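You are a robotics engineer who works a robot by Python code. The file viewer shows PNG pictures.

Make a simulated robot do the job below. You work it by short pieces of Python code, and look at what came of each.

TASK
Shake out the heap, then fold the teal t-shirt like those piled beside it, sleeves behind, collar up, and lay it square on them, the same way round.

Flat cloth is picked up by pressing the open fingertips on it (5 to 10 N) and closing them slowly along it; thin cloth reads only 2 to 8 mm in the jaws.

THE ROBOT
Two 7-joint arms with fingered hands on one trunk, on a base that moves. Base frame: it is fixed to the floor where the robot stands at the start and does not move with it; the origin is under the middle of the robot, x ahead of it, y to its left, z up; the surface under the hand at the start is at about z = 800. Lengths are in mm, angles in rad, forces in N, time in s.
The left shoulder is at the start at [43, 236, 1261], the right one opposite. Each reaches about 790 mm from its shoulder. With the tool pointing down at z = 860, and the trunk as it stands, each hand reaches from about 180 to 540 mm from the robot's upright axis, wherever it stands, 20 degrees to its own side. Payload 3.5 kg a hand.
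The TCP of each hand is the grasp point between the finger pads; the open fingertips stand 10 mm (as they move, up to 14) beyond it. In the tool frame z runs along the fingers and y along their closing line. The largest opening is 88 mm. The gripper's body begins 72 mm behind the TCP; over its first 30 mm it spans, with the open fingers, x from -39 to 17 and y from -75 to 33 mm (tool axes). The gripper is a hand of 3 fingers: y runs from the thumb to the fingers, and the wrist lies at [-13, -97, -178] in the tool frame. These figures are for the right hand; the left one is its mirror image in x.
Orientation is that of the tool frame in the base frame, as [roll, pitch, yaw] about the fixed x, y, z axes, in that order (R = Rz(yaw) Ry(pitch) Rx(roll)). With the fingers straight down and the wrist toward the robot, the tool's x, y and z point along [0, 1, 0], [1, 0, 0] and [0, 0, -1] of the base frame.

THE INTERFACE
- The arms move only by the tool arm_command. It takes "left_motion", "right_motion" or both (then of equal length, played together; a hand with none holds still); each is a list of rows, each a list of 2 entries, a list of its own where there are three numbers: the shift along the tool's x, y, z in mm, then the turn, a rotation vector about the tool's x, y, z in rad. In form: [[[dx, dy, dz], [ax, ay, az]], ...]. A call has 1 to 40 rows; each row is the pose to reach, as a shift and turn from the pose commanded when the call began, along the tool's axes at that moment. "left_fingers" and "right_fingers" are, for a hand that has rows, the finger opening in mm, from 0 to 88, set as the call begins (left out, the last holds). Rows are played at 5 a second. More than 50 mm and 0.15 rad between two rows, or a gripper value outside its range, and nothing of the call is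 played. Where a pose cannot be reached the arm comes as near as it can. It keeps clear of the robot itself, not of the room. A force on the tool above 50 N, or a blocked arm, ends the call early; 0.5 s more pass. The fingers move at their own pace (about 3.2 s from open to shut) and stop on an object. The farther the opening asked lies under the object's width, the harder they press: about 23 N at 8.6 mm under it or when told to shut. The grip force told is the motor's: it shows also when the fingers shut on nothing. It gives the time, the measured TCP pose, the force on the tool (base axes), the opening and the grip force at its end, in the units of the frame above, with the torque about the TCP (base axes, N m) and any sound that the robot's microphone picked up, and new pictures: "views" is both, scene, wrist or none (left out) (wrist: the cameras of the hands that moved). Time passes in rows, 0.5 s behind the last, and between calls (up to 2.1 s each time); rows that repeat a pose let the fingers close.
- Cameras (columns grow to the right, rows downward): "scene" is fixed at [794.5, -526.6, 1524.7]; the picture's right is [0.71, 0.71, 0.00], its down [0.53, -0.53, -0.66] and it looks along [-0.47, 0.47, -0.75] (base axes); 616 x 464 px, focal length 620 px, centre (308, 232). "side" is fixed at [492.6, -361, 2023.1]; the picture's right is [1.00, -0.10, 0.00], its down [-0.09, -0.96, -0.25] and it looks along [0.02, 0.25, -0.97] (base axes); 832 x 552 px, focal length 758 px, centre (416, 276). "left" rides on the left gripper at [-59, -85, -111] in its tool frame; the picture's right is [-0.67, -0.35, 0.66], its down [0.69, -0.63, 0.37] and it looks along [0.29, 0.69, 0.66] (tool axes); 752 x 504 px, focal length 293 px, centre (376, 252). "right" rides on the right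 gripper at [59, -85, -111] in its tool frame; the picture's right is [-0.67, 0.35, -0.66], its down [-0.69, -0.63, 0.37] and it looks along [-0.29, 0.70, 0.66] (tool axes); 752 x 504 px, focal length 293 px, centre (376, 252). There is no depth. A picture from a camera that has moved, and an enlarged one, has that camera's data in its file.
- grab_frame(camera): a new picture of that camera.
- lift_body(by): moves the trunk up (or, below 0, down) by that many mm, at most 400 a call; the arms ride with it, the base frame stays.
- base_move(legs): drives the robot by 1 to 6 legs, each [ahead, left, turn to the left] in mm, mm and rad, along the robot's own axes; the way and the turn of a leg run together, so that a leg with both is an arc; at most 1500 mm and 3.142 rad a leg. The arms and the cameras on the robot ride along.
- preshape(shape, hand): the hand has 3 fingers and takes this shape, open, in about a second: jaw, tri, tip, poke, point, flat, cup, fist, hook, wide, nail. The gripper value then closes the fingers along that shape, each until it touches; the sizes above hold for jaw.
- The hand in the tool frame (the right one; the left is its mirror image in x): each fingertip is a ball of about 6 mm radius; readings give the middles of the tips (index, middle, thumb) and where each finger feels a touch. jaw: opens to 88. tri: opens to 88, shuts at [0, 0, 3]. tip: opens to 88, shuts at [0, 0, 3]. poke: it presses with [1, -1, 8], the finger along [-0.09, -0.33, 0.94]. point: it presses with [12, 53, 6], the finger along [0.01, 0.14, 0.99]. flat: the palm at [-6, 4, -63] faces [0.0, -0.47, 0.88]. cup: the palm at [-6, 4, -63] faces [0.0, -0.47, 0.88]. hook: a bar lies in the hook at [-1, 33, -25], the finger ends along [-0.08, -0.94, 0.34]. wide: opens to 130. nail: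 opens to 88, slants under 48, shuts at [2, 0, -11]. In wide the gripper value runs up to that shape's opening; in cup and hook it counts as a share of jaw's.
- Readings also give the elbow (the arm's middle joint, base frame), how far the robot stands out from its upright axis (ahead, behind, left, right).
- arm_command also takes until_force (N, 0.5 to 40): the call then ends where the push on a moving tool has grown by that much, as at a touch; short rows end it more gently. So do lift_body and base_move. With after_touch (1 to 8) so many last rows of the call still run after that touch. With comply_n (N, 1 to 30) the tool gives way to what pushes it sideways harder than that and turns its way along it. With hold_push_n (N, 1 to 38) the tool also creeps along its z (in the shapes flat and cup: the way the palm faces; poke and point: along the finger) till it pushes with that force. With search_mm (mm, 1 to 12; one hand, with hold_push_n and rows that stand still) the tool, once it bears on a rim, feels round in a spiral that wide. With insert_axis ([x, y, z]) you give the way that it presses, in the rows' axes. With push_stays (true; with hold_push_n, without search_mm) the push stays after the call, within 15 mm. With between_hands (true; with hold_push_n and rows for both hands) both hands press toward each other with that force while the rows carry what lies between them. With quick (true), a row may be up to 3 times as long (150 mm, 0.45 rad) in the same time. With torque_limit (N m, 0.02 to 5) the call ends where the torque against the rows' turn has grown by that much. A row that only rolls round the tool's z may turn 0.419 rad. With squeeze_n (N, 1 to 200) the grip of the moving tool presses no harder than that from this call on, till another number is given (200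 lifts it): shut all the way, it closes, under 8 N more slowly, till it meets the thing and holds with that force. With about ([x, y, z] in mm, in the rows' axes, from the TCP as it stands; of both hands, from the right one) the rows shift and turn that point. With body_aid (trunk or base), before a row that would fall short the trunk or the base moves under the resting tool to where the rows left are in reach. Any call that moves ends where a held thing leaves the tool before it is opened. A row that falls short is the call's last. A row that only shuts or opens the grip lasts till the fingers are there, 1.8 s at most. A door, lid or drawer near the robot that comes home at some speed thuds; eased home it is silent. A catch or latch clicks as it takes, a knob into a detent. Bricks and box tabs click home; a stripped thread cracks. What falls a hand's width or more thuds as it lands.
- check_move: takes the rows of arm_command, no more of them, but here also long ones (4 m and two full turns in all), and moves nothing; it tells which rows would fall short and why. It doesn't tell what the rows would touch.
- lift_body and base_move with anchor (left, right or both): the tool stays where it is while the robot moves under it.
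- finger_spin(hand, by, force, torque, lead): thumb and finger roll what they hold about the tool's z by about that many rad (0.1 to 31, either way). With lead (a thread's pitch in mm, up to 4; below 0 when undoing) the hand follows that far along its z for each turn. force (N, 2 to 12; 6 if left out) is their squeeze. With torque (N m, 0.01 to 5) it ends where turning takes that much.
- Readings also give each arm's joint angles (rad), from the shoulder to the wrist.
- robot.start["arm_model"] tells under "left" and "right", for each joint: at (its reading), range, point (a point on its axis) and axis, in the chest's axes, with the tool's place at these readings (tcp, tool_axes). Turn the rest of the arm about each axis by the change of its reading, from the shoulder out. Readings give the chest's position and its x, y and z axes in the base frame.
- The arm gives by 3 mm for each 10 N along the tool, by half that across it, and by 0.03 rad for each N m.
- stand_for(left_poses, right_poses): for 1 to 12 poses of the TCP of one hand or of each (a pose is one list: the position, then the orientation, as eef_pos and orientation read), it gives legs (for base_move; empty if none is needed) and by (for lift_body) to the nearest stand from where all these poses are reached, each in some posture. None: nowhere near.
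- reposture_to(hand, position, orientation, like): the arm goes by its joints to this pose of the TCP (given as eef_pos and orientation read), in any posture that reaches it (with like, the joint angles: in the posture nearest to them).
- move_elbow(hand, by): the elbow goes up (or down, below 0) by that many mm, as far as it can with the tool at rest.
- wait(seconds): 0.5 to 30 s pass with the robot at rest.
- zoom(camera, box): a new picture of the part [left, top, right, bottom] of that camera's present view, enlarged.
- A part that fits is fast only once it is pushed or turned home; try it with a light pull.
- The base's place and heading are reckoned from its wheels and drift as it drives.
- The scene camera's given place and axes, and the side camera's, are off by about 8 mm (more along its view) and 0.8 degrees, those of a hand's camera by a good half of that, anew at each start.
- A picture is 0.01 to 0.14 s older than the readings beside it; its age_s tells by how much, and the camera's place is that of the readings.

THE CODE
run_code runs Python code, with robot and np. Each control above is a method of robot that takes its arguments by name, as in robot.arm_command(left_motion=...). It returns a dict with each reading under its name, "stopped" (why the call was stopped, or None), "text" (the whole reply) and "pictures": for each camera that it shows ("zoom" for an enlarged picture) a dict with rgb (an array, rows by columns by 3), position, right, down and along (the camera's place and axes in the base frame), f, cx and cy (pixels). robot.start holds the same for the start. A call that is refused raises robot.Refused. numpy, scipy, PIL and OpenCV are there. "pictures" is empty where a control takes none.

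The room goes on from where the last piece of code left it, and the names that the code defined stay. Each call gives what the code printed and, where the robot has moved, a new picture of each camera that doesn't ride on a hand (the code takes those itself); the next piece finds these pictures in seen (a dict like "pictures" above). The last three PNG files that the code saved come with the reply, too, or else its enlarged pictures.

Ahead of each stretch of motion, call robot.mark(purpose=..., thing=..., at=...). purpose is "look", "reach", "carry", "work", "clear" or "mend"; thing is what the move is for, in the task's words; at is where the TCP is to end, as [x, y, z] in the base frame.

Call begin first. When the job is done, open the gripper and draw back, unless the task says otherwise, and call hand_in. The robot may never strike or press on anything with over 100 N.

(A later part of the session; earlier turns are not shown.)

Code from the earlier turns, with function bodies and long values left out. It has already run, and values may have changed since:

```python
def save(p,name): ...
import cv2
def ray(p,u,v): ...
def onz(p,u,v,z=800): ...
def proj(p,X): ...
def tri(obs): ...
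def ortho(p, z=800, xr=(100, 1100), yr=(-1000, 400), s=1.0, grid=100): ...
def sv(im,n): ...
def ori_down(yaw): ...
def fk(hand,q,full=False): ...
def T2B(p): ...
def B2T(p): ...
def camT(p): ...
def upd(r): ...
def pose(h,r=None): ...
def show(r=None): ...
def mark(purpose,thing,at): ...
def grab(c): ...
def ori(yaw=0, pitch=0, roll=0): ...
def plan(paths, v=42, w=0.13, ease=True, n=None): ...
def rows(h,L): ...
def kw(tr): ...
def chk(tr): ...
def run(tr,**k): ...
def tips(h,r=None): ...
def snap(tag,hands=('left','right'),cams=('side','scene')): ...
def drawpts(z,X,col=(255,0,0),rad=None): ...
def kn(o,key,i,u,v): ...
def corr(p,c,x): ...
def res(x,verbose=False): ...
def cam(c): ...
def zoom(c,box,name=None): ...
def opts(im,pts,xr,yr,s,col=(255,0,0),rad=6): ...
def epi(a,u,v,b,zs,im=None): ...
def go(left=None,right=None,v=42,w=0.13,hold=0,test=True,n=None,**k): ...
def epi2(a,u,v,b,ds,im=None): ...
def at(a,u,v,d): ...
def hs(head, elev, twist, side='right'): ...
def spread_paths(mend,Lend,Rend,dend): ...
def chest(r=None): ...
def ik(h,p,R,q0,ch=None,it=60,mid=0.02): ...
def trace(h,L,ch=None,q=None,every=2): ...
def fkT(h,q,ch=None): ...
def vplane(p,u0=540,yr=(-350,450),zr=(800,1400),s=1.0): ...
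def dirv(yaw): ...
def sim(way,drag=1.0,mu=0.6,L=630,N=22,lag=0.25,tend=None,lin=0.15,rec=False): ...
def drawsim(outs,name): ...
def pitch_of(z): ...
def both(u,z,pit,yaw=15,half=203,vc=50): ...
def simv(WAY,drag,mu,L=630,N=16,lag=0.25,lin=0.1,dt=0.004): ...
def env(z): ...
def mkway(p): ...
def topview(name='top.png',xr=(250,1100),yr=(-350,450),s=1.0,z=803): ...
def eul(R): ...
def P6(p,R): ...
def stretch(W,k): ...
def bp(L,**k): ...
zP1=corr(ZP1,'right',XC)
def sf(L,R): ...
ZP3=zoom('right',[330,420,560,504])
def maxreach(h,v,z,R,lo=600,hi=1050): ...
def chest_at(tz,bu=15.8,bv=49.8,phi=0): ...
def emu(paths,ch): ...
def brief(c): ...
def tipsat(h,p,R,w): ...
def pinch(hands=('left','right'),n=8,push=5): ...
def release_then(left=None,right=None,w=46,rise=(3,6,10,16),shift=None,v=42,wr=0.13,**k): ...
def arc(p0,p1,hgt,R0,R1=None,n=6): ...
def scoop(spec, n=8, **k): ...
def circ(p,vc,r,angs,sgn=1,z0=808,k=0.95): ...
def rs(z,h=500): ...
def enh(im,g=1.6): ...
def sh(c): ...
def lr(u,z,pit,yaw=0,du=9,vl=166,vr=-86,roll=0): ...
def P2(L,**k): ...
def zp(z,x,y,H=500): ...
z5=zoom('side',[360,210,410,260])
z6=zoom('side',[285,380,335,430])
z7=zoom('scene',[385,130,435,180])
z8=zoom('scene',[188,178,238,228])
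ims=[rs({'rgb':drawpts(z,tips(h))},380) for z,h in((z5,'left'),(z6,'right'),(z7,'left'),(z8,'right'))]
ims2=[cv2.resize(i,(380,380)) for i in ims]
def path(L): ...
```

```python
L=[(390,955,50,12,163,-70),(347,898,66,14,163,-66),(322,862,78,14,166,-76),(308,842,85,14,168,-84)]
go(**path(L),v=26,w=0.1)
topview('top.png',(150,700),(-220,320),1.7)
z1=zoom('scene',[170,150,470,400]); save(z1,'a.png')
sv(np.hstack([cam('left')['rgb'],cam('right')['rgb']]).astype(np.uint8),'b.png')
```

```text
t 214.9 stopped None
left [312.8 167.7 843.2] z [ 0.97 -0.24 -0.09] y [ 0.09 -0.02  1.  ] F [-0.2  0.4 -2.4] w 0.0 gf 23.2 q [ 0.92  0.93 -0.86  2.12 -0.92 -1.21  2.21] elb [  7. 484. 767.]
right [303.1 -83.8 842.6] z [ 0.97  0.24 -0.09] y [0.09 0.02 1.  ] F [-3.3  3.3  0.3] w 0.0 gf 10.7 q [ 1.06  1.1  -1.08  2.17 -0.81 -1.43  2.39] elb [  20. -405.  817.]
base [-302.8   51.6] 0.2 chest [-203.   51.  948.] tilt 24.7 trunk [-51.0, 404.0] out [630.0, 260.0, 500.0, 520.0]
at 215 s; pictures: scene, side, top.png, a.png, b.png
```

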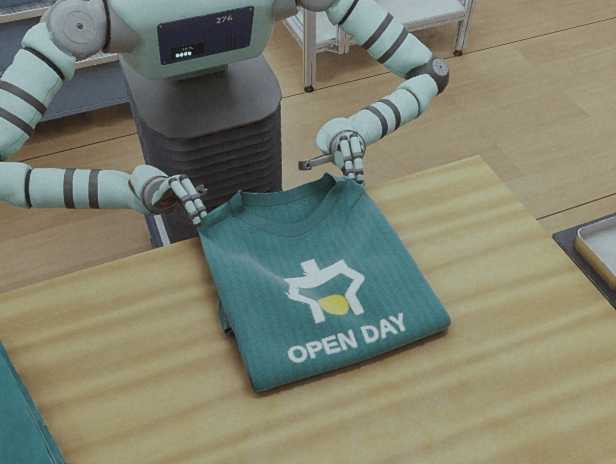

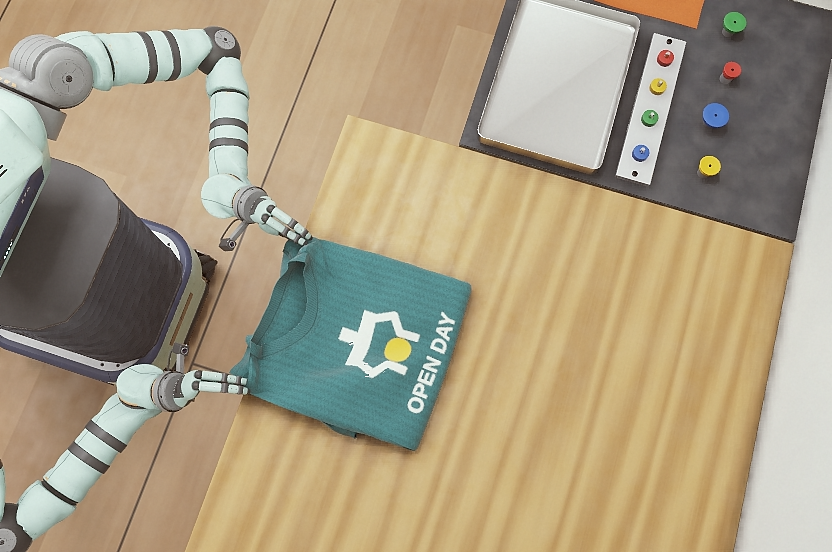

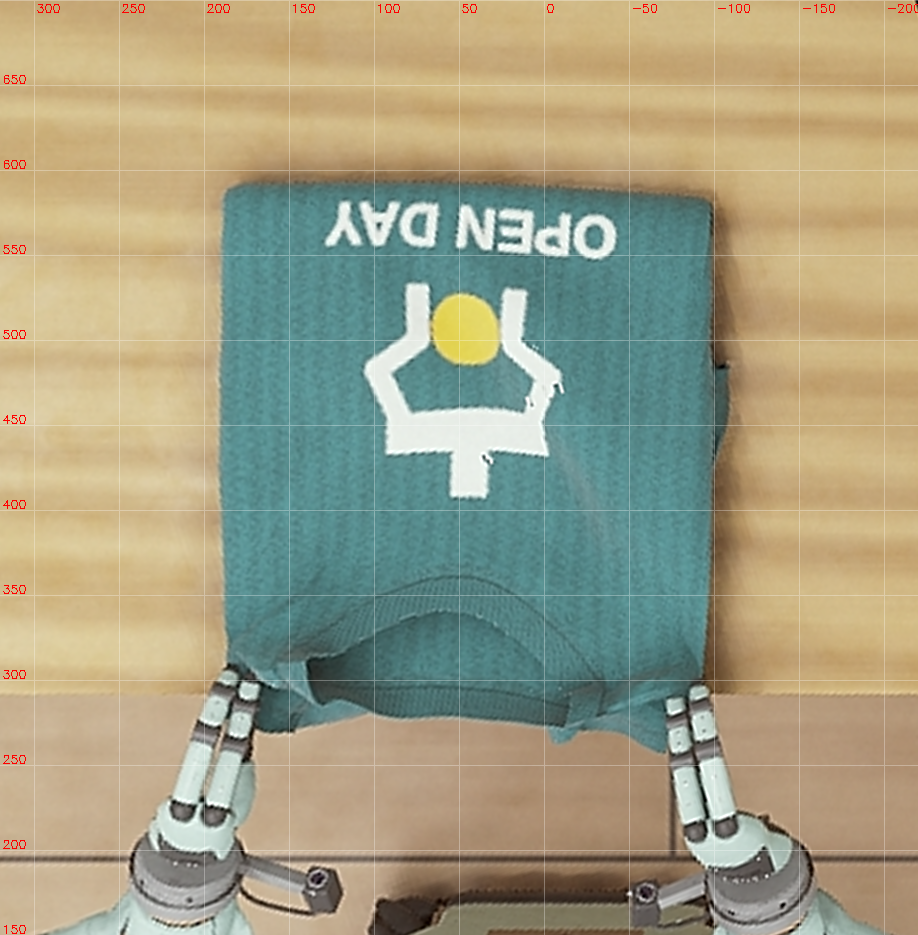

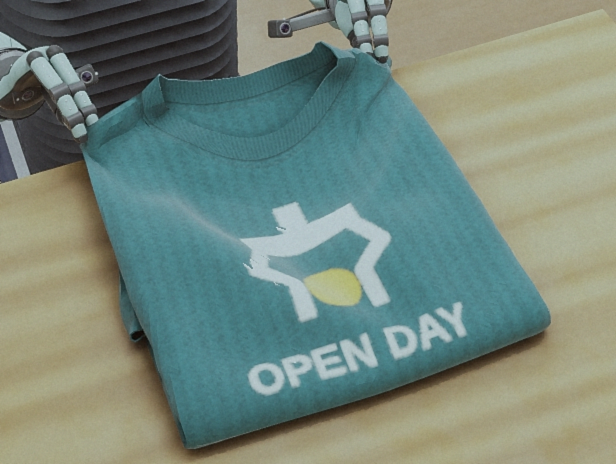

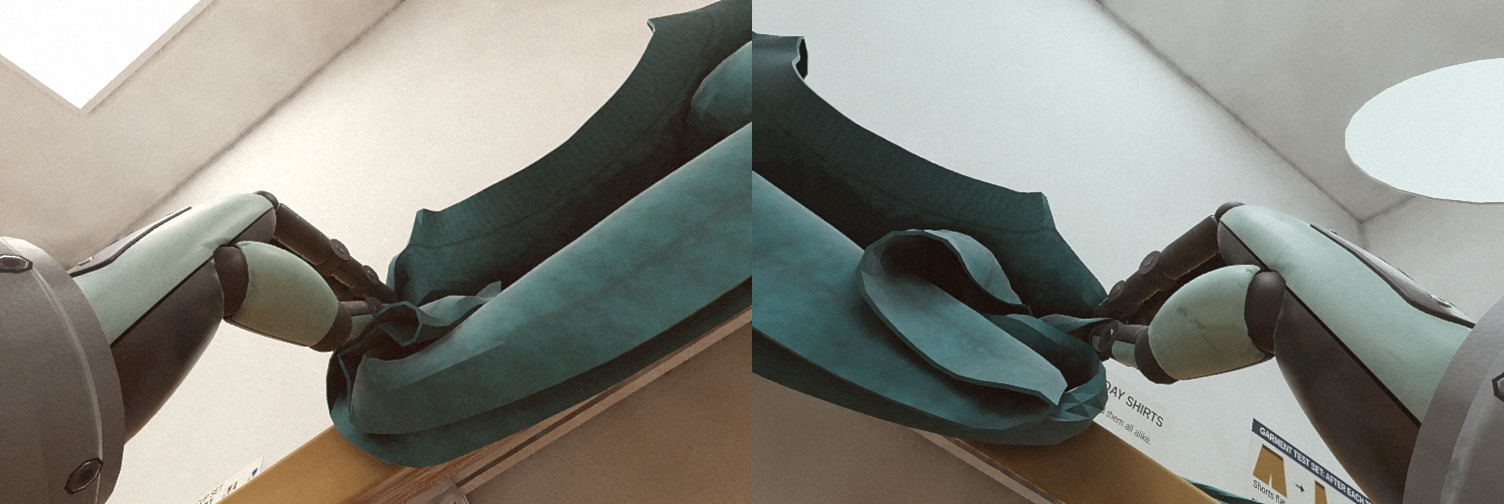

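```python
cl=cam('left'); cr=cam('right'); sd=cam('side'); sc=cam('scene')
print(cl['position'].round(),cr['position'].round())
def front(p,u0,vr,zr,s,grid=20):
    vs=np.arange(vr[1],vr[0],-1/s); zs=np.arange(zr[1],zr[0],-1/s); V,Z=np.meshgrid(vs,zs)
    uv,w=proj(p,np.stack([np.full_like(V,u0),V,Z],-1)); uv[w<=1]=-10
    im=np.ascontiguousarray(cv2.remap(enh(np.asarray(p['rgb']),2.0),uv[...,0].astype(np.float32),uv[...,1].astype(np.float32),cv2.INTER_CUBIC)); ov=im.copy()
    for z in range(int(np.ceil(zr[0]/grid))*grid,zr[1]+1,grid):
        r=int((zr[1]-z)*s); cv2.line(ov,(0,r),(im.shape[1],r),(255,255,255),1); [cv2.putText(x,str(z),(2,r-2),0,0.4,(255,0,0),1) for x in(im,ov)]
    for v in range(int(np.ceil(vr[0]/grid))*grid,vr[1]+1,grid):
        c=int((vr[1]-v)*s); cv2.line(ov,(c,0),(c,im.shape[0]),(255,255,255),1); [cv2.putText(x,str(v),(c+2,12),0,0.4,(255,0,0),1) for x in(im,ov)]
    return cv2.addWeighted(im,0.75,ov,0.25,0)
sv(np.vstack([front(cl,280,(-140,230),(740,900),3),front(cr,280,(-140,230),(740,900),3)]),'a.png')
z3=zoom('left',[290,260,590,490]); z4=zoom('right',[90,210,390,460])
sv(enh(np.hstack([rs(z3,600),rs(z4,600)]),2.0),'b.png')
print('neck tips',tri([(cl,418,210),(cr,805-752,38)]),tri([(cl,650,20),(cr,1045-752,194)]))
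```

```text
[183. 136. 764.] [175. -54. 776.]
neck tips (array([307.80281441, 119.47985539, 872.37253768]), [np.float64(0.1845914416448992), np.float64(0.18459144164486155)]) (array([294.5082396 , -19.00222086, 871.44572407]), [np.float64(0.642961703391356), np.float64(0.6429617033912579)])
at 215 s; pictures: a.png, b.png
```

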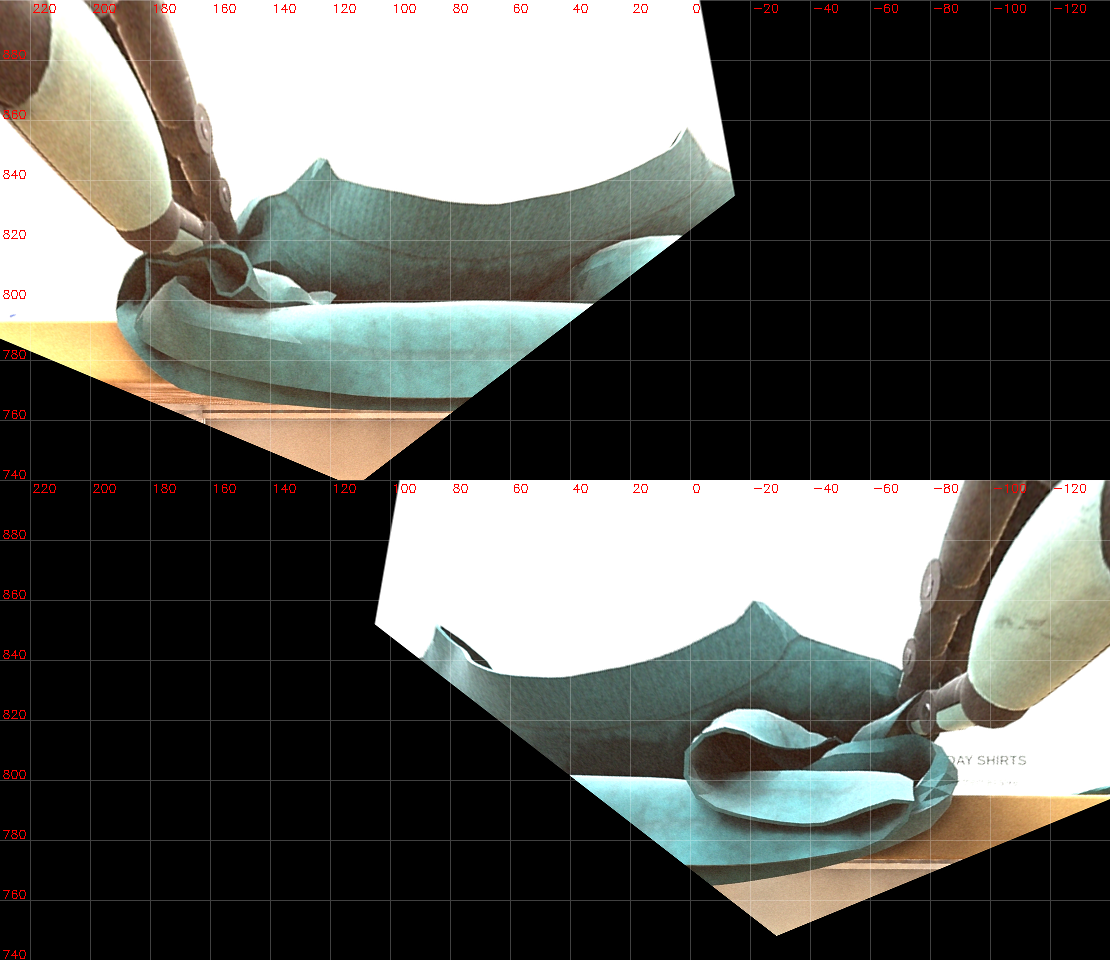

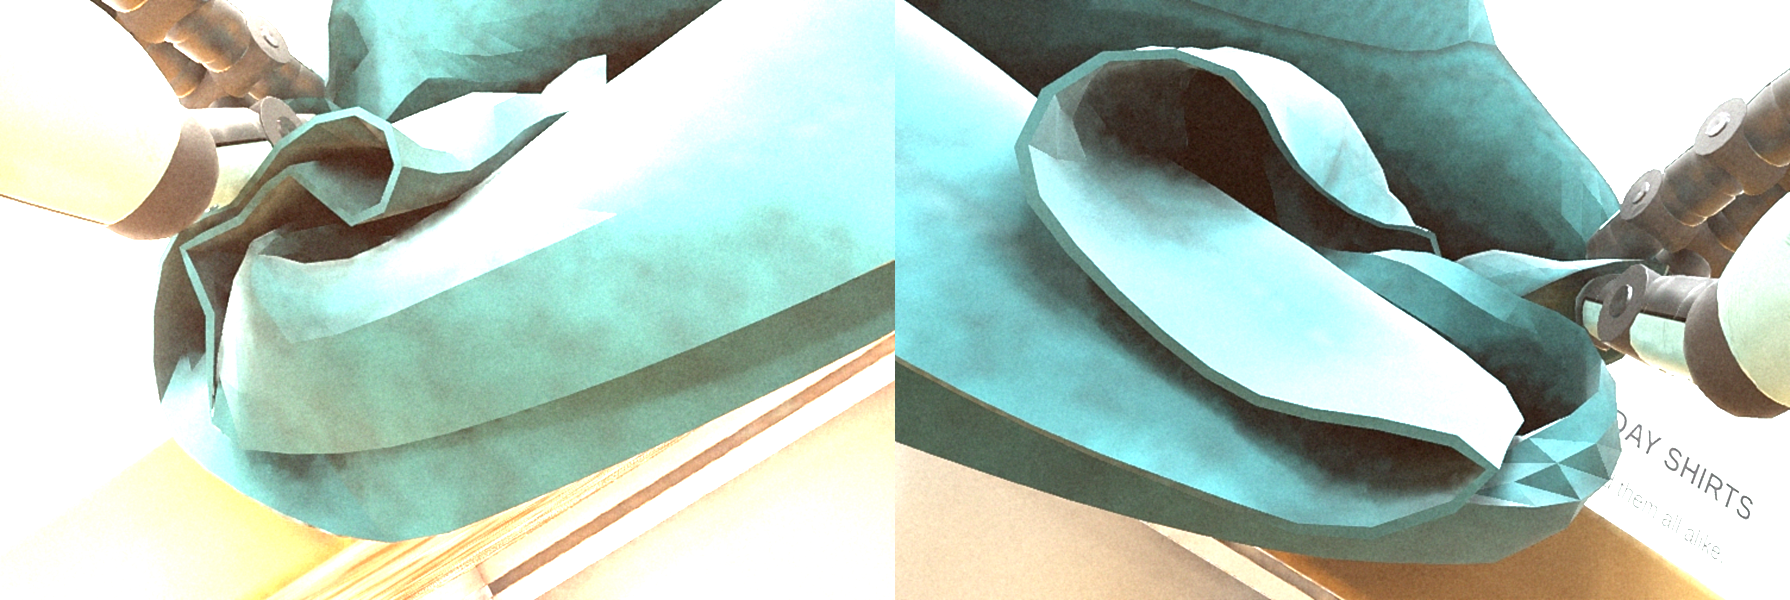

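```python
cands=[]
for k,v in list(globals().items()):
    items=[]
    if isinstance(v,dict) and 'rgb' in v: items=[(k,v)]
    elif isinstance(v,dict): items=[(f'{k}[{kk!r}]',vv) for kk,vv in v.items() if isinstance(vv,dict) and 'rgb' in vv]
    elif isinstance(v,(list,tuple)): items=[(f'{k}[{i}]',vv) for i,vv in enumerate(v) if isinstance(vv,dict) and 'rgb' in vv]
    for n,p in items:
        if 'position' in p: print(n,np.array(p['position']).round(),round(p['f']),np.array(p['along']).round(2))
import os,glob; print(os.getcwd(),sorted(glob.glob('*.png')))
```

```text
seen['scene'] [ 794. -527. 1525.] 620 [-0.47  0.47 -0.75]
seen['side'] [ 493. -361. 2023.] 758 [ 0.02  0.25 -0.97]
p [ 670. -122. 1034.] 293 [ 0.75 -0.1  -0.66]
P0['scene'] [ 794. -527. 1525.] 620 [-0.47  0.47 -0.75]
P0['right'] [ 262. -239. 1137.] 293 [ 0.69 -0.28 -0.66]
P0['left'] [ 390.  -33. 1235.] 293 [ 0.69  0.29 -0.66]
P0['side'] [ 493. -361. 2023.] 758 [ 0.02  0.25 -0.97]
Zs [ 493. -361. 2023.] 2093 [ 0.02  0.25 -0.97]
Zr [ 262. -239. 1137.] 1001 [ 0.69 -0.28 -0.66]
Zr2 [ 262. -239. 1137.] 798 [ 0.69 -0.28 -0.66]
Zl [ 390.  -33. 1235.] 590 [ 0.69  0.29 -0.66]
Zc [ 794. -527. 1525.] 1810 [-0.47  0.47 -0.75]
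Zc2 [ 794. -527. 1525.] 1998 [-0.47  0.47 -0.75]
Z1 [ 948. -178. 1535.] 1199 [-0.61  0.25 -0.75]
Z2 [ 599. -139. 2027.] 1443 [-0.08  0.25 -0.97]
PR1 [ 281. -190. 1137.] 293 [ 0.69 -0.28 -0.66]
ZP1 [ 281. -190. 1137.] 984 [ 0.69 -0.28 -0.66]
ZP2 [ 281. -190. 1137.] 1054 [ 0.69 -0.28 -0.66]
PL1 [ 409.   16. 1235.] 293 [ 0.69  0.29 -0.66]
ZL [ 409.   16. 1235.] 1181 [ 0.69  0.29 -0.66]
ZR [ 281. -190. 1137.] 847 [ 0.69 -0.28 -0.66]
ZS [ 594. -142. 2023.] 2616 [-0.07  0.24 -0.97]
z [ 948. -178. 1535.] 1910 [-0.61  0.25 -0.75]
PL2 [507.  16. 960.] 293 [ 0.51  0.55 -0.66]
A1 [ 594. -142. 2023.] 9013 [-0.07  0.24 -0.97]
A2 [ 594. -142. 2023.] 9013 [-0.07  0.24 -0.97]
A3 [ 936. -178. 1525.] 4775 [-0.61  0.25 -0.75]
A4 [507.  16. 960.] 820 [ 0.51  0.55 -0.66]
A5 [507.  16. 960.] 1054 [ 0.51  0.55 -0.66]
S0['scene'] [ 936. -178. 1525.] 620 [-0.61  0.25 -0.75]
S0['right'] [ 334. -119. 1137.] 293 [ 0.75  0.01 -0.66]
S0['left'] [ 372.  120. 1235.] 293 [ 0.53  0.53 -0.66]
S0['side'] [ 594. -142. 2023.] 758 [-0.07  0.24 -0.97]
B1 [ 948. -178. 1535.] 1107 [-0.61  0.25 -0.75]
B2 [ 599. -139. 2027.] 1189 [-0.08  0.25 -0.97]
B3 [703.  64. 937.] 509 [ 0.73 -0.17 -0.66]
B4 [ 245. -105.  921.] 568 [ 0.37 -0.65 -0.66]
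B5 [ 599. -139. 2027.] 2326 [-0.08  0.25 -0.97]
sc [ 948. -178. 1535.] 620 [-0.61  0.25 -0.75]
sd [ 599. -139. 2027.] 758 [-0.08  0.25 -0.97]
rc [ 280. -304. 1208.] 293 [ 0.77  0.59 -0.22]
C [ 599. -139. 2027.] 1993 [-0.08  0.25 -0.97]
zP1 [ 288. -188. 1136.] 984 [ 0.69 -0.29 -0.66]
zP2 [ 288. -188. 1136.] 1054 [ 0.69 -0.29 -0.66]
pl1 [ 404.   13. 1235.] 293 [ 0.69  0.29 -0.66]
zr0 [ 340. -115. 1136.] 1001 [ 0.75 -0.   -0.66]
pr1 [ 288. -188. 1136.] 293 [ 0.69 -0.29 -0.66]
Bp [ 948. -178. 1535.] 2070 [-0.61  0.25 -0.75]
PRa [ 643. -117. 1024.] 293 [ 0.74 -0.14 -0.66]
PLa [ 628.  209. 1026.] 293 [ 0.74  0.13 -0.66]
ZP3 [ 511.  -57. 1155.] 958 [ 0.82 -0.22 -0.52]
ZPL [328. -10. 973.] 703 [ 0.44 -0.6  -0.66]
Zs_ [ 645. -265.  981.] 667 [ 0.67  0.34 -0.66]
A [ 628.  209. 1026.] 568 [ 0.74  0.13 -0.66]
B [ 643. -117. 1024.] 629 [ 0.74 -0.14 -0.66]
D [ 948. -178. 1535.] 2011 [-0.61  0.25 -0.75]
z1 [ 948. -178. 1535.] 1151 [-0.61  0.25 -0.75]
z2 [ 599. -139. 2027.] 3220 [-0.08  0.25 -0.97]
z3 [183. 136. 764.] 642 [0.77 0.1  0.63]
z4 [175. -54. 776.] 590 [ 0.77 -0.11  0.63]
zl [797. 110. 936.] 738 [ 0.66  0.28 -0.7 ]
zr [797. -37. 935.] 738 [ 0.66 -0.29 -0.69]
z5 [ 599. -139. 2027.] 8372 [-0.08  0.25 -0.97]
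z6 [ 599. -139. 2027.] 8372 [-0.08  0.25 -0.97]
z7 [ 948. -178. 1535.] 5755 [-0.61  0.25 -0.75]
z8 [ 948. -178. 1535.] 5755 [-0.61  0.25 -0.75]
cl [183. 136. 764.] 293 [0.77 0.1  0.63]
cr [175. -54. 776.] 293 [ 0.77 -0.11  0.63]
/workdir/runs/start0 ['a.png', 'b.png', 'c.png', 'hem.png', 'left.png', 'o_right.png', 'o_scene.png', 'o_side.png', 'right.png', 'scene.png', 'top.png', 'z1.png', 'z2.png', 'z3.png']
at 215 s; pictures: none, as the robot has not moved
```

```python
def ortho_ax(p,c,ang,z,sr=(-220,220),tr=(-190,190),s=1.6,grid=50,g=1.0):
    a=np.radians(ang); e1=np.array([np.cos(a),np.sin(a),0]); e2=np.array([-np.sin(a),np.cos(a),0])
    S,T=np.meshgrid(np.arange(sr[1],sr[0],-1/s),np.arange(tr[1],tr[0],-1/s),indexing='ij')
    P=np.array([c[0],c[1],z])+S[...,None]*e1+T[...,None]*e2
    uv,w=proj(p,P); uv[w<=1]=-10
    im=np.ascontiguousarray(cv2.remap(enh(np.asarray(p['rgb']),g),uv[...,0].astype(np.float32),uv[...,1].astype(np.float32),cv2.INTER_CUBIC)); ov=im.copy()
    for x in range(int(np.ceil(sr[0]/grid))*grid,sr[1]+1,grid):
        r=int((sr[1]-x)*s); cv2.line(ov,(0,r),(im.shape[1],r),(255,255,255),1); [cv2.putText(q,str(x),(2,r-2),0,0.4,(255,0,0),1) for q in(im,ov)]
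    for y in range(int(np.ceil(tr[0]/grid))*grid,tr[1]+1,grid):
        k=int((tr[1]-y)*s); cv2.line(ov,(k,0),(k,im.shape[0]),(255,255,255),1); [cv2.putText(q,str(y),(k+2,12),0,0.4,(255,0,0),1) for q in(im,ov)]
    return cv2.addWeighted(im,0.7,ov,0.3,0)
PC=np.array([570.,-494.]); PA=14.6
sv(np.hstack([ortho_ax(zP1,PC,PA,853),ortho_ax(ZP3,PC,PA,853),ortho_ax(cam('side'),[428,46],0,825)]),'a.png')
sv(np.hstack([rs(zP1,600),rs(ZP3,600)])[:,:1900],'b.png')
```

```text
at 215 s; pictures: a.png, b.png
```

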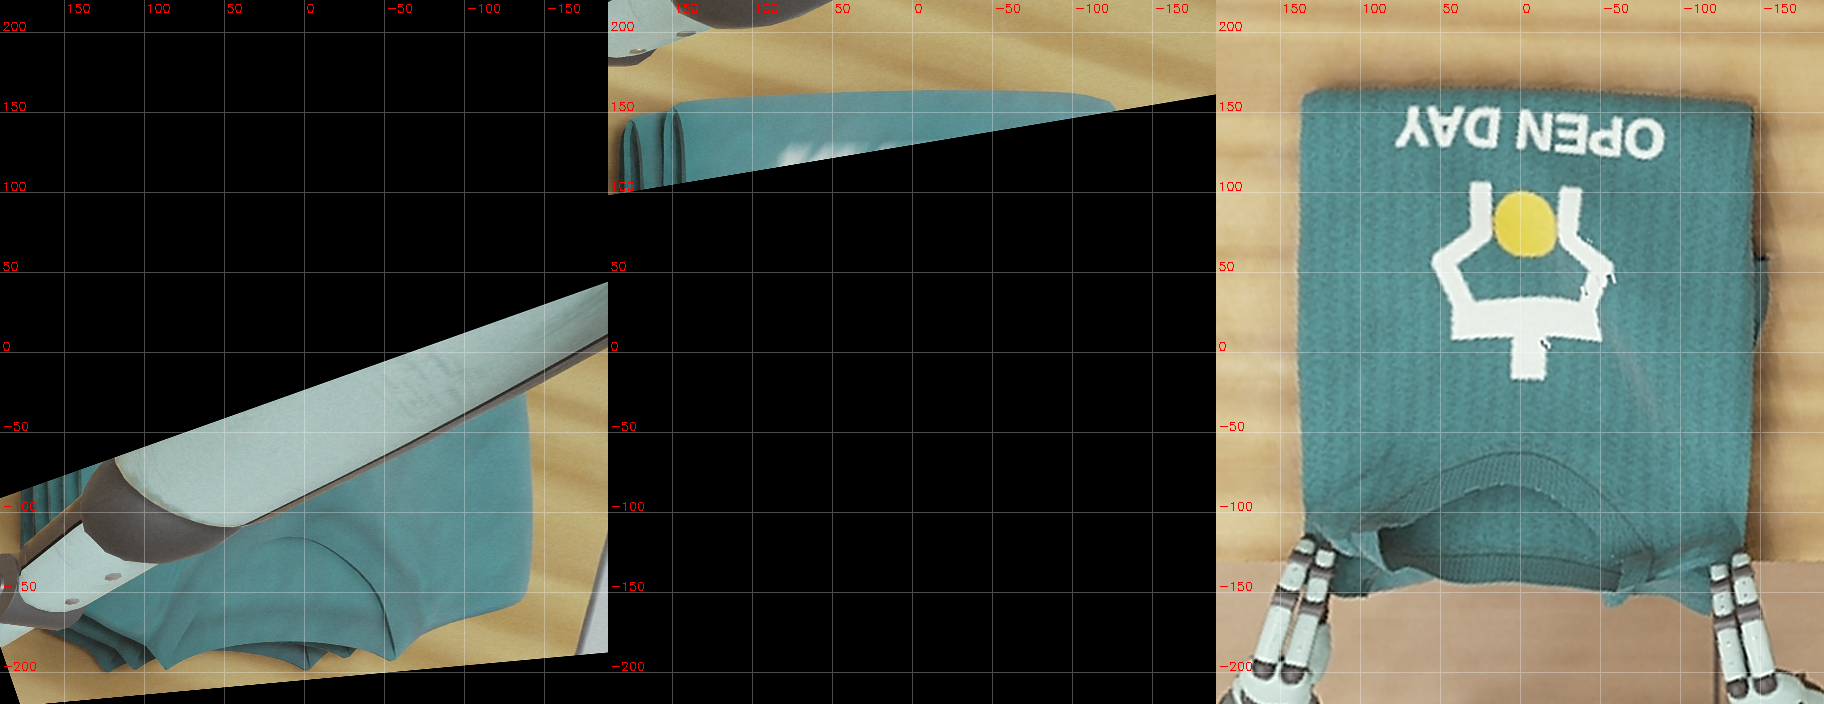

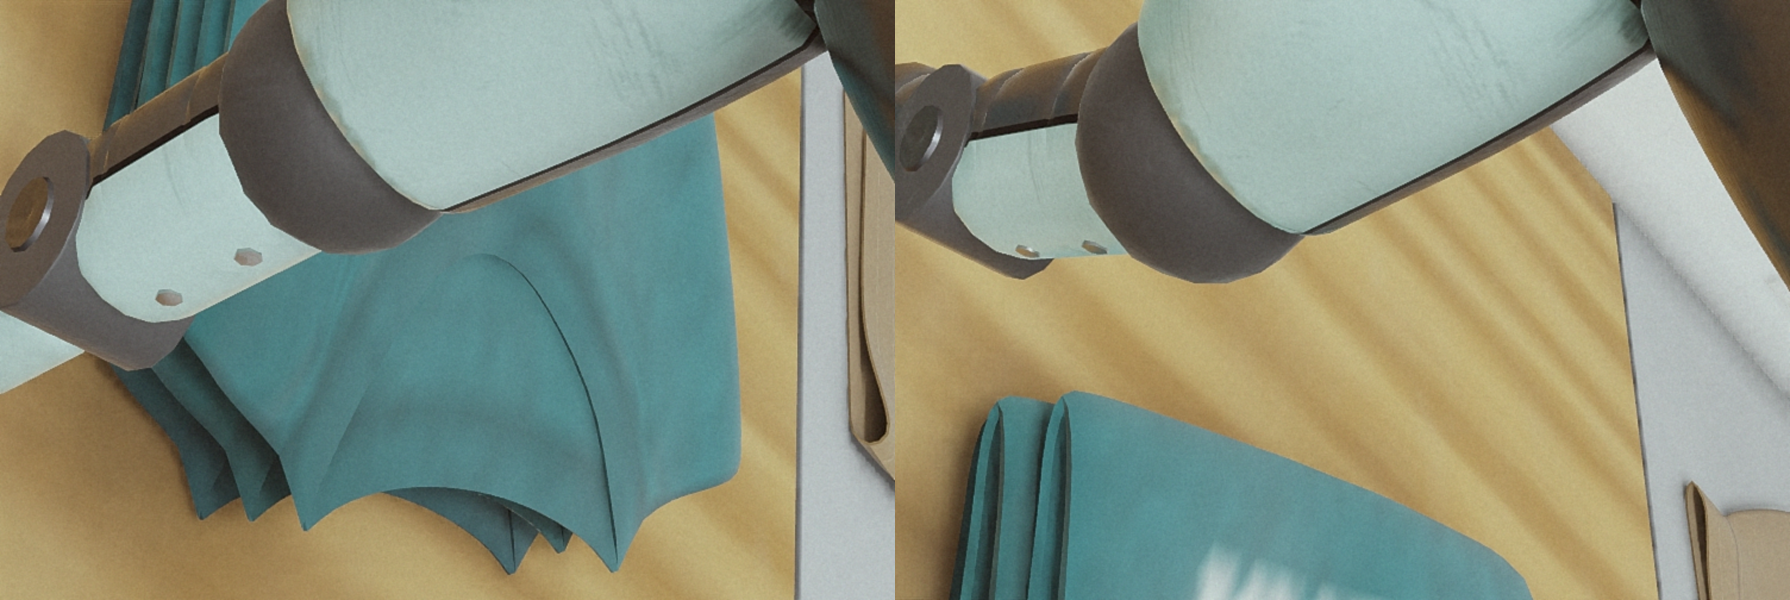

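```python
Rl,Rr=ori(-14,85),ori(14,85)
mark('work','collar half of the teal t-shirt',[267,-85,836])
go(left=[([280,168,842],Rl),([258,168,836],Rl)],right=[([282,-85,842],Rr),([267,-85,836],Rr)],v=16)
sv(ortho_ax(cam('side'),[400,46],0,822,s=1.9),'a.png')
z1=zoom('scene',[170,150,470,400]); save(z1,'c.png')
sv(np.hstack([cam('left')['rgb'],cam('right')['rgb']]).astype(np.uint8),'b.png')
```

```text
t 216.6 stopped None
left [257.6 167.9 835.8] z [ 0.97 -0.24 -0.08] y [ 0.08 -0.02  1.  ] F [ 1.1 -0.1 -0.6] w 0.0 gf 22.9 q [ 0.8   0.94 -0.89  2.27 -0.98 -1.29  2.15] elb [-22. 494. 754.]
right [266.3 -84.8 835.9] z [ 0.97  0.24 -0.08] y [0.08 0.02 1.  ] F [-2.8  2.4  1.1] w 0.0 gf 10.3 q [ 0.99  1.12 -1.11  2.27 -0.85 -1.51  2.38] elb [   6. -412.  811.]
base [-302.8   51.6] 0.2 chest [-203.   51.  949.] tilt 24.6 trunk [-51.0, 404.0] out [580.0, 260.0, 510.0, 530.0]
at 218 s; pictures: scene, side, a.png, c.png, b.png
```

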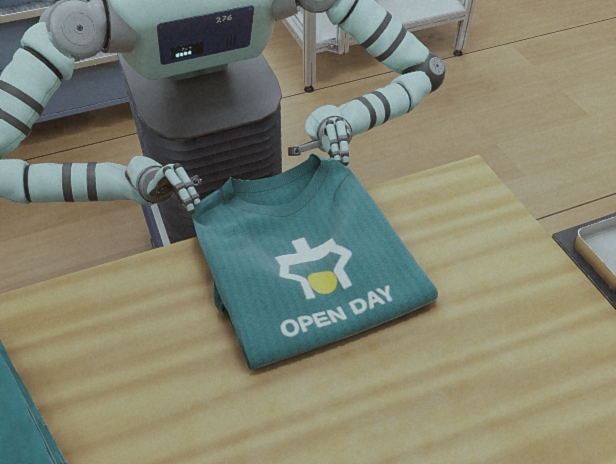

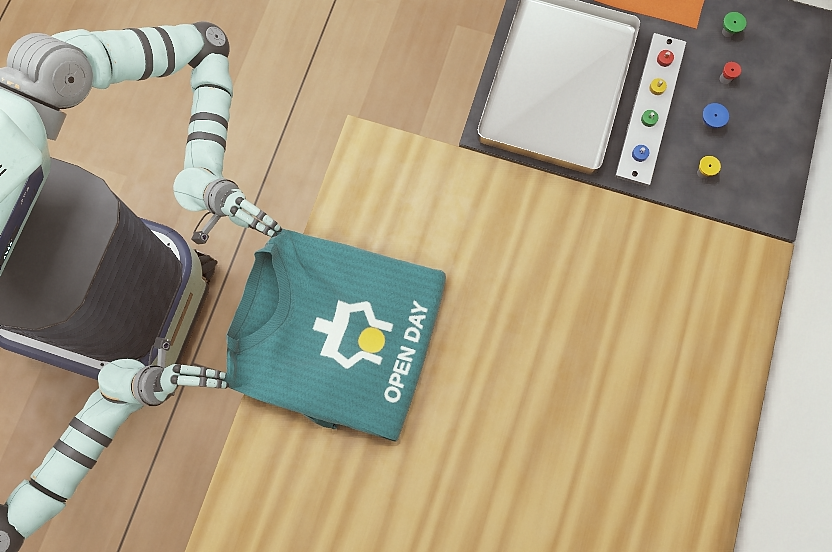

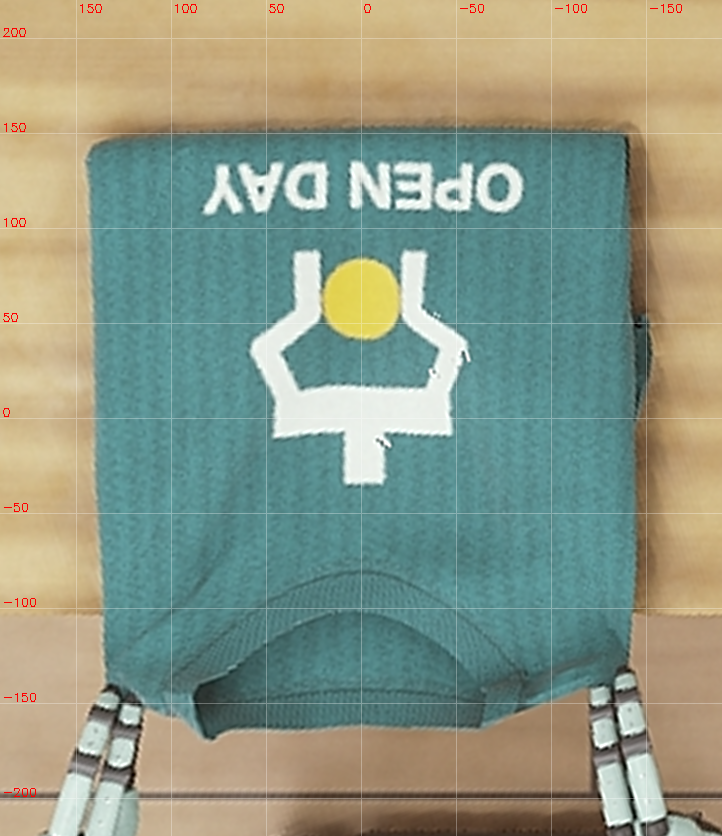

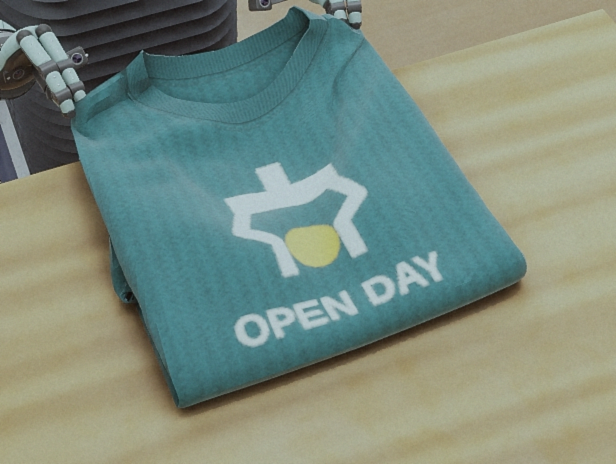

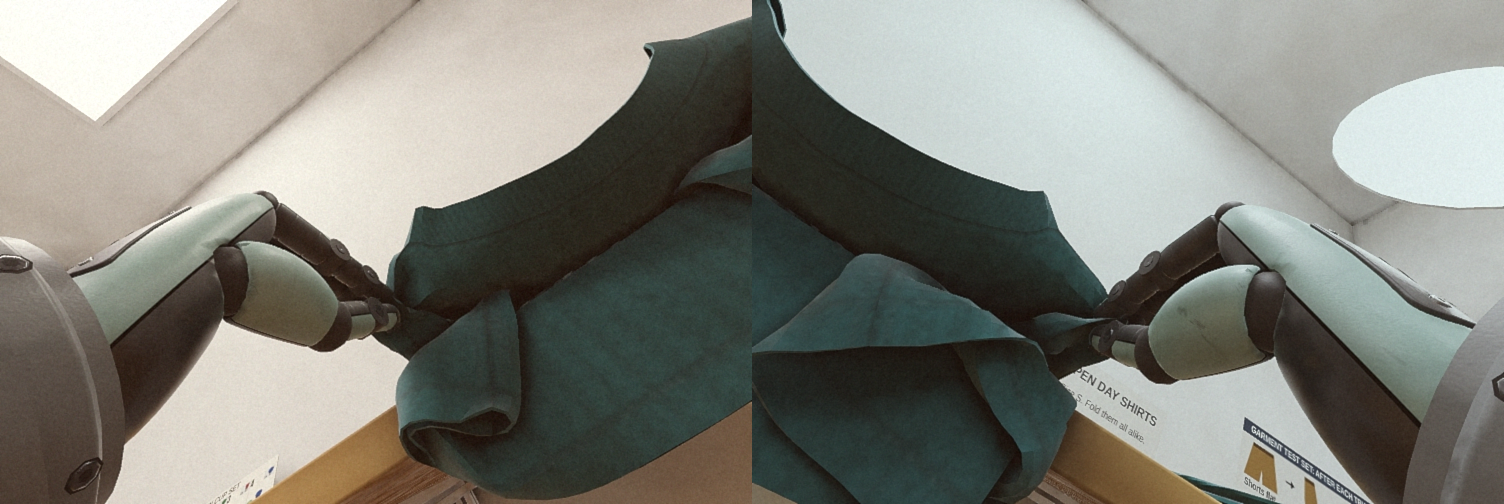

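```python
cl=cam('left'); cr=cam('right')
sv(np.vstack([front(cl,281,(-140,230),(700,880),2.6),front(cr,281,(-140,230),(700,880),2.6)]),'a.png')
print(cl['position'].round(),cr['position'].round())
print('neck tips',tri([(cl,416,208),(cr,783-752,33)]),tri([(cl,647,44),(cr,1044-752,192)]))
```

```text
[129. 136. 755.] [139. -54. 768.]
neck tips (array([261.69807429, 118.42688089, 864.15997095]), [np.float64(7.378028641610956), np.float64(7.378028641611017)]) (array([252.92293262, -20.39931896, 861.91760249]), [np.float64(0.5064481907491746), np.float64(0.5064481907492037)])
at 218 s; pictures: a.png
```

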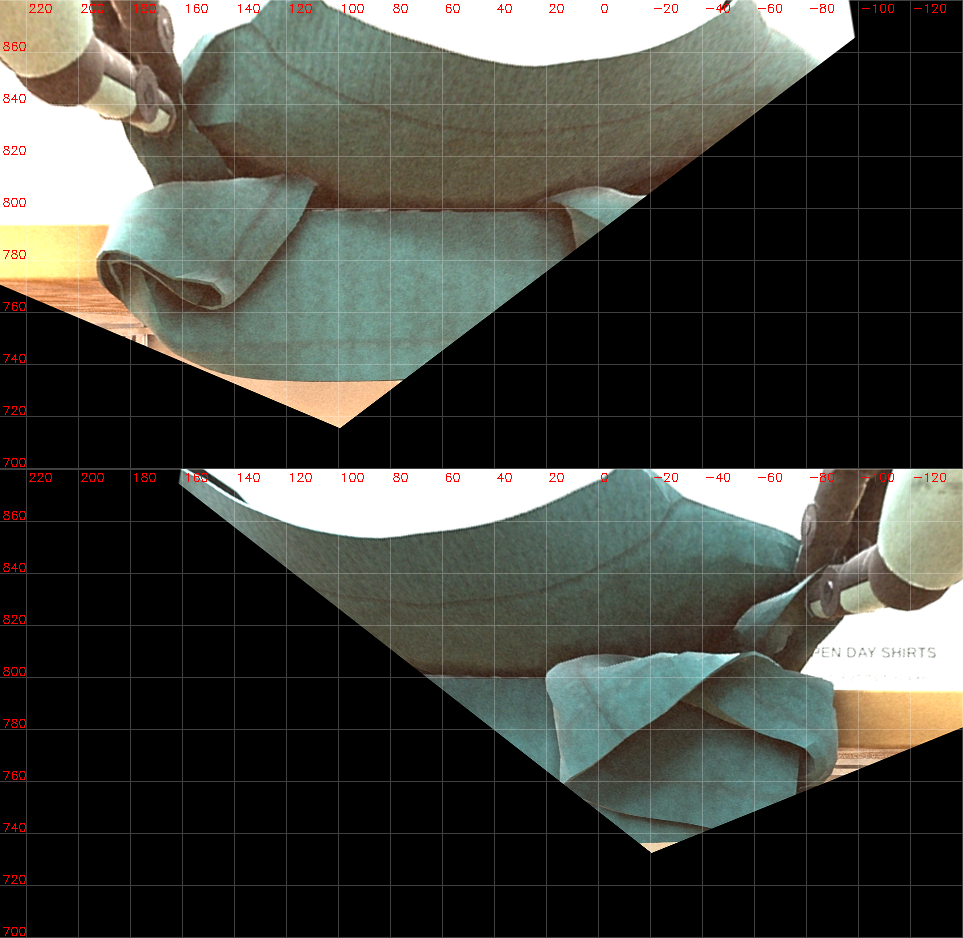

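```python
def path2(L,du=-6):
    o={'left':[],'right':[]}
    for (u,z,pit,yaw,vl,vr) in L:
        a,b=lr(u,z,pit,yaw,du=du,vl=vl,vr=vr); o['left'].append(a); o['right'].append(b)
    return o
mark('mend','collar half of the teal t-shirt',[352,-80,1027])
go(**path2([(286,880,80,14,167,-83),(320,948,70,14,166,-80),(352,1027,60,14,165,-78)]),v=30)
sv(ortho_ax(cam('side'),[400,46],0,815,s=1.9),'a.png')
z1=zoom('scene',[150,120,470,400]); save(z1,'c.png')
sv(enh(np.hstack([cam('left')['rgb'],cam('right')['rgb']]),1.3),'b.png')
```

```text
t 220.0 stopped None
left [ 350.1  165.1 1026.4] z [ 0.84 -0.21 -0.5 ] y [ 0.49 -0.12  0.87] F [-0.   1.6 -1.6] w 0.0 gf 23.4 q [ 1.51  1.1  -0.59  2.21  0.59 -1.39  1.56] elb [ 86. 479. 915.]
right [ 356.3  -77.5 1026.1] z [ 0.84  0.21 -0.5 ] y [0.49 0.12 0.87] F [-2.6  1.3 -0.9] w 0.0 gf 10.7 q [ 1.7   1.31 -0.87  2.2   0.54 -1.25  1.76] elb [  62. -402.  974.]
base [-302.9   51.5] 0.2 chest [-202.   51.  949.] tilt 24.7 trunk [-51.0, 404.0] out [670.0, 260.0, 500.0, 520.0]
at 221 s; pictures: scene, side, a.png, c.png, b.png
```

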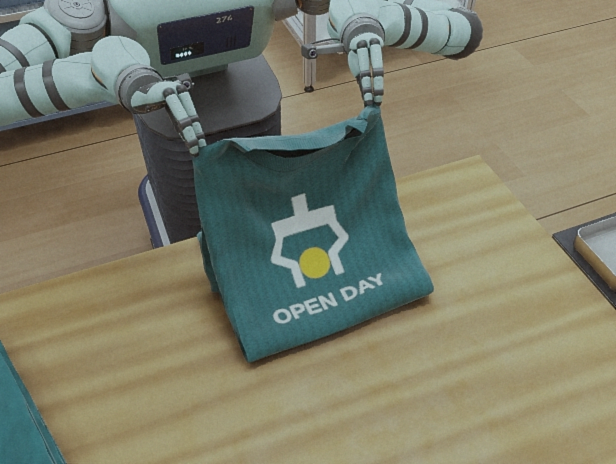

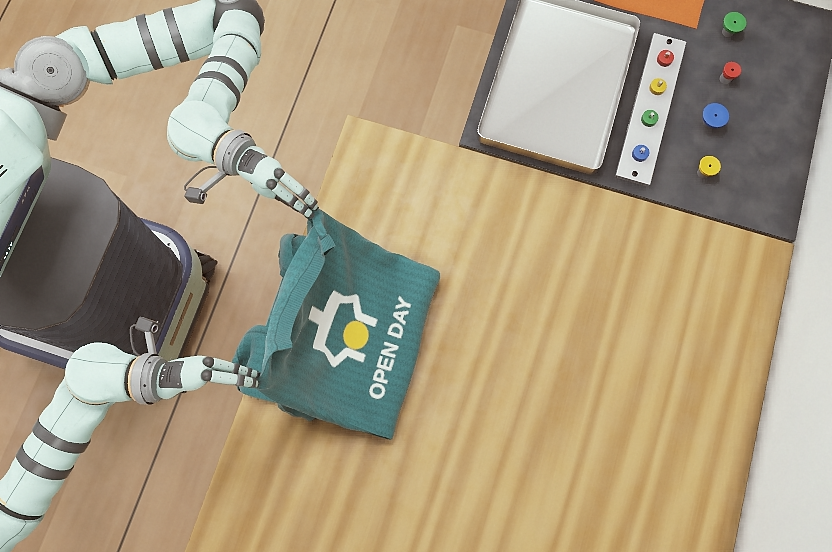

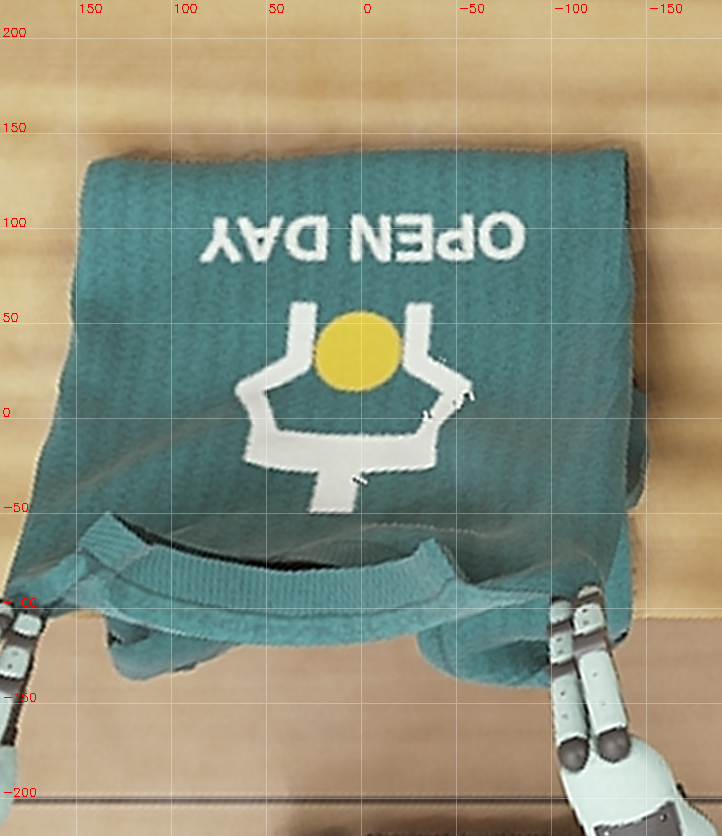

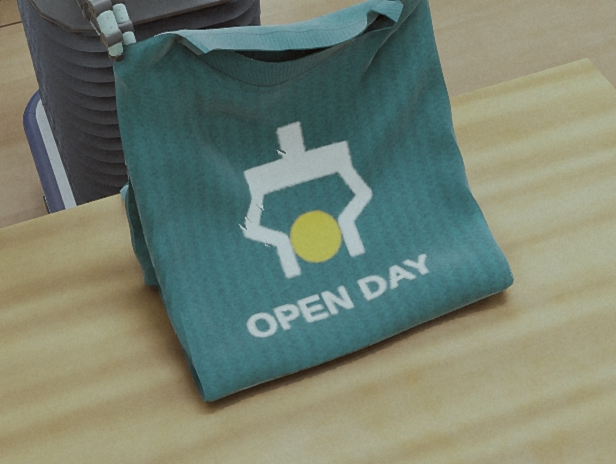

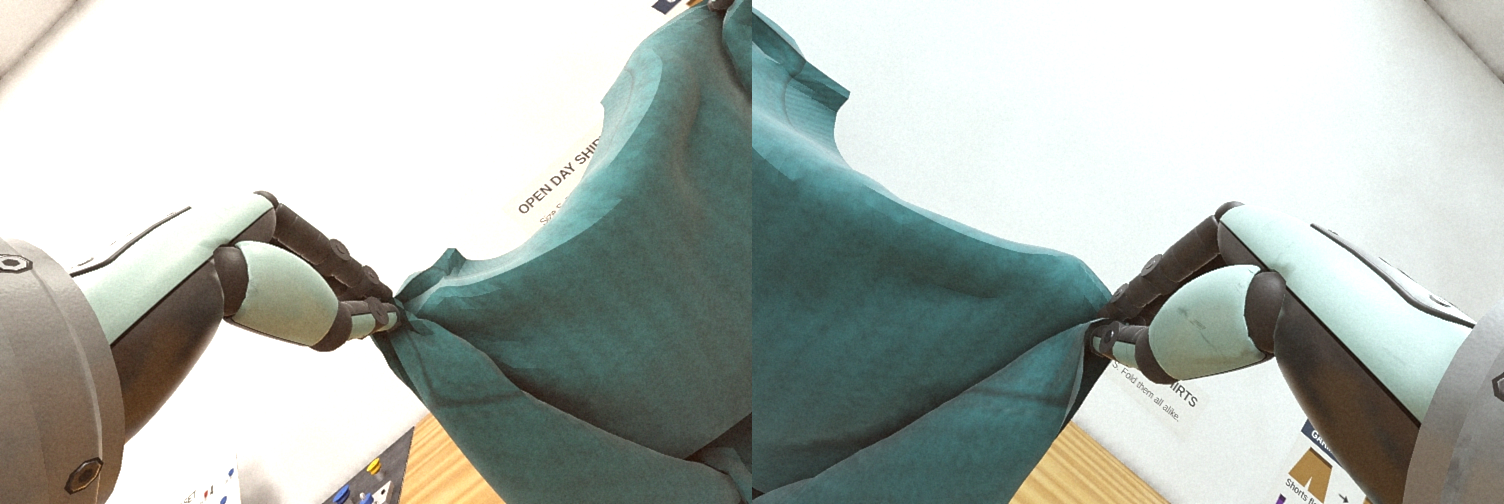

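```python
pp=path2([(325,955,72,14,168,-86),(287,890,84,16,169,-87),(260,855,90,18,169,-87),(246,836,90,18,169,-87)])
print(brief(chk(plan(pp,v=26))))
mark('work','collar half of the teal t-shirt',[249,-87,836])
go(**pp,v=26)
sv(ortho_ax(cam('side'),[400,46],0,822,s=1.9),'a.png')
z1=zoom('scene',[150,120,470,400]); save(z1,'c.png')
sv(enh(np.hstack([cam('left')['rgb'],cam('right')['rgb']]),1.3),'b.png')
```

```text
ok
t 223.6 stopped None
left [242.  169.3 836. ] z [ 0.95 -0.32 -0.  ] y [ 0. -0.  1.] F [ 1.5  0.2 -2.3] w 0.0 gf 23.7 q [ 0.72  0.95 -0.84  2.26 -1.19 -1.2   2.3 ] elb [-42. 501. 748.]
right [248.2 -87.5 837.1] z [ 0.95  0.3  -0.  ] y [0. 0. 1.] F [-3.4  1.7  1.6] w 0.0 gf 10.7 q [ 0.92  1.13 -1.08  2.26 -1.02 -1.48  2.47] elb [  -9. -419.  805.]
base [-302.8   51.6] 0.2 chest [-203.   51.  948.] tilt 24.6 trunk [-51.0, 404.0] out [560.0, 260.0, 520.0, 530.0]
at 224 s; pictures: scene, side, a.png, c.png, b.png
```

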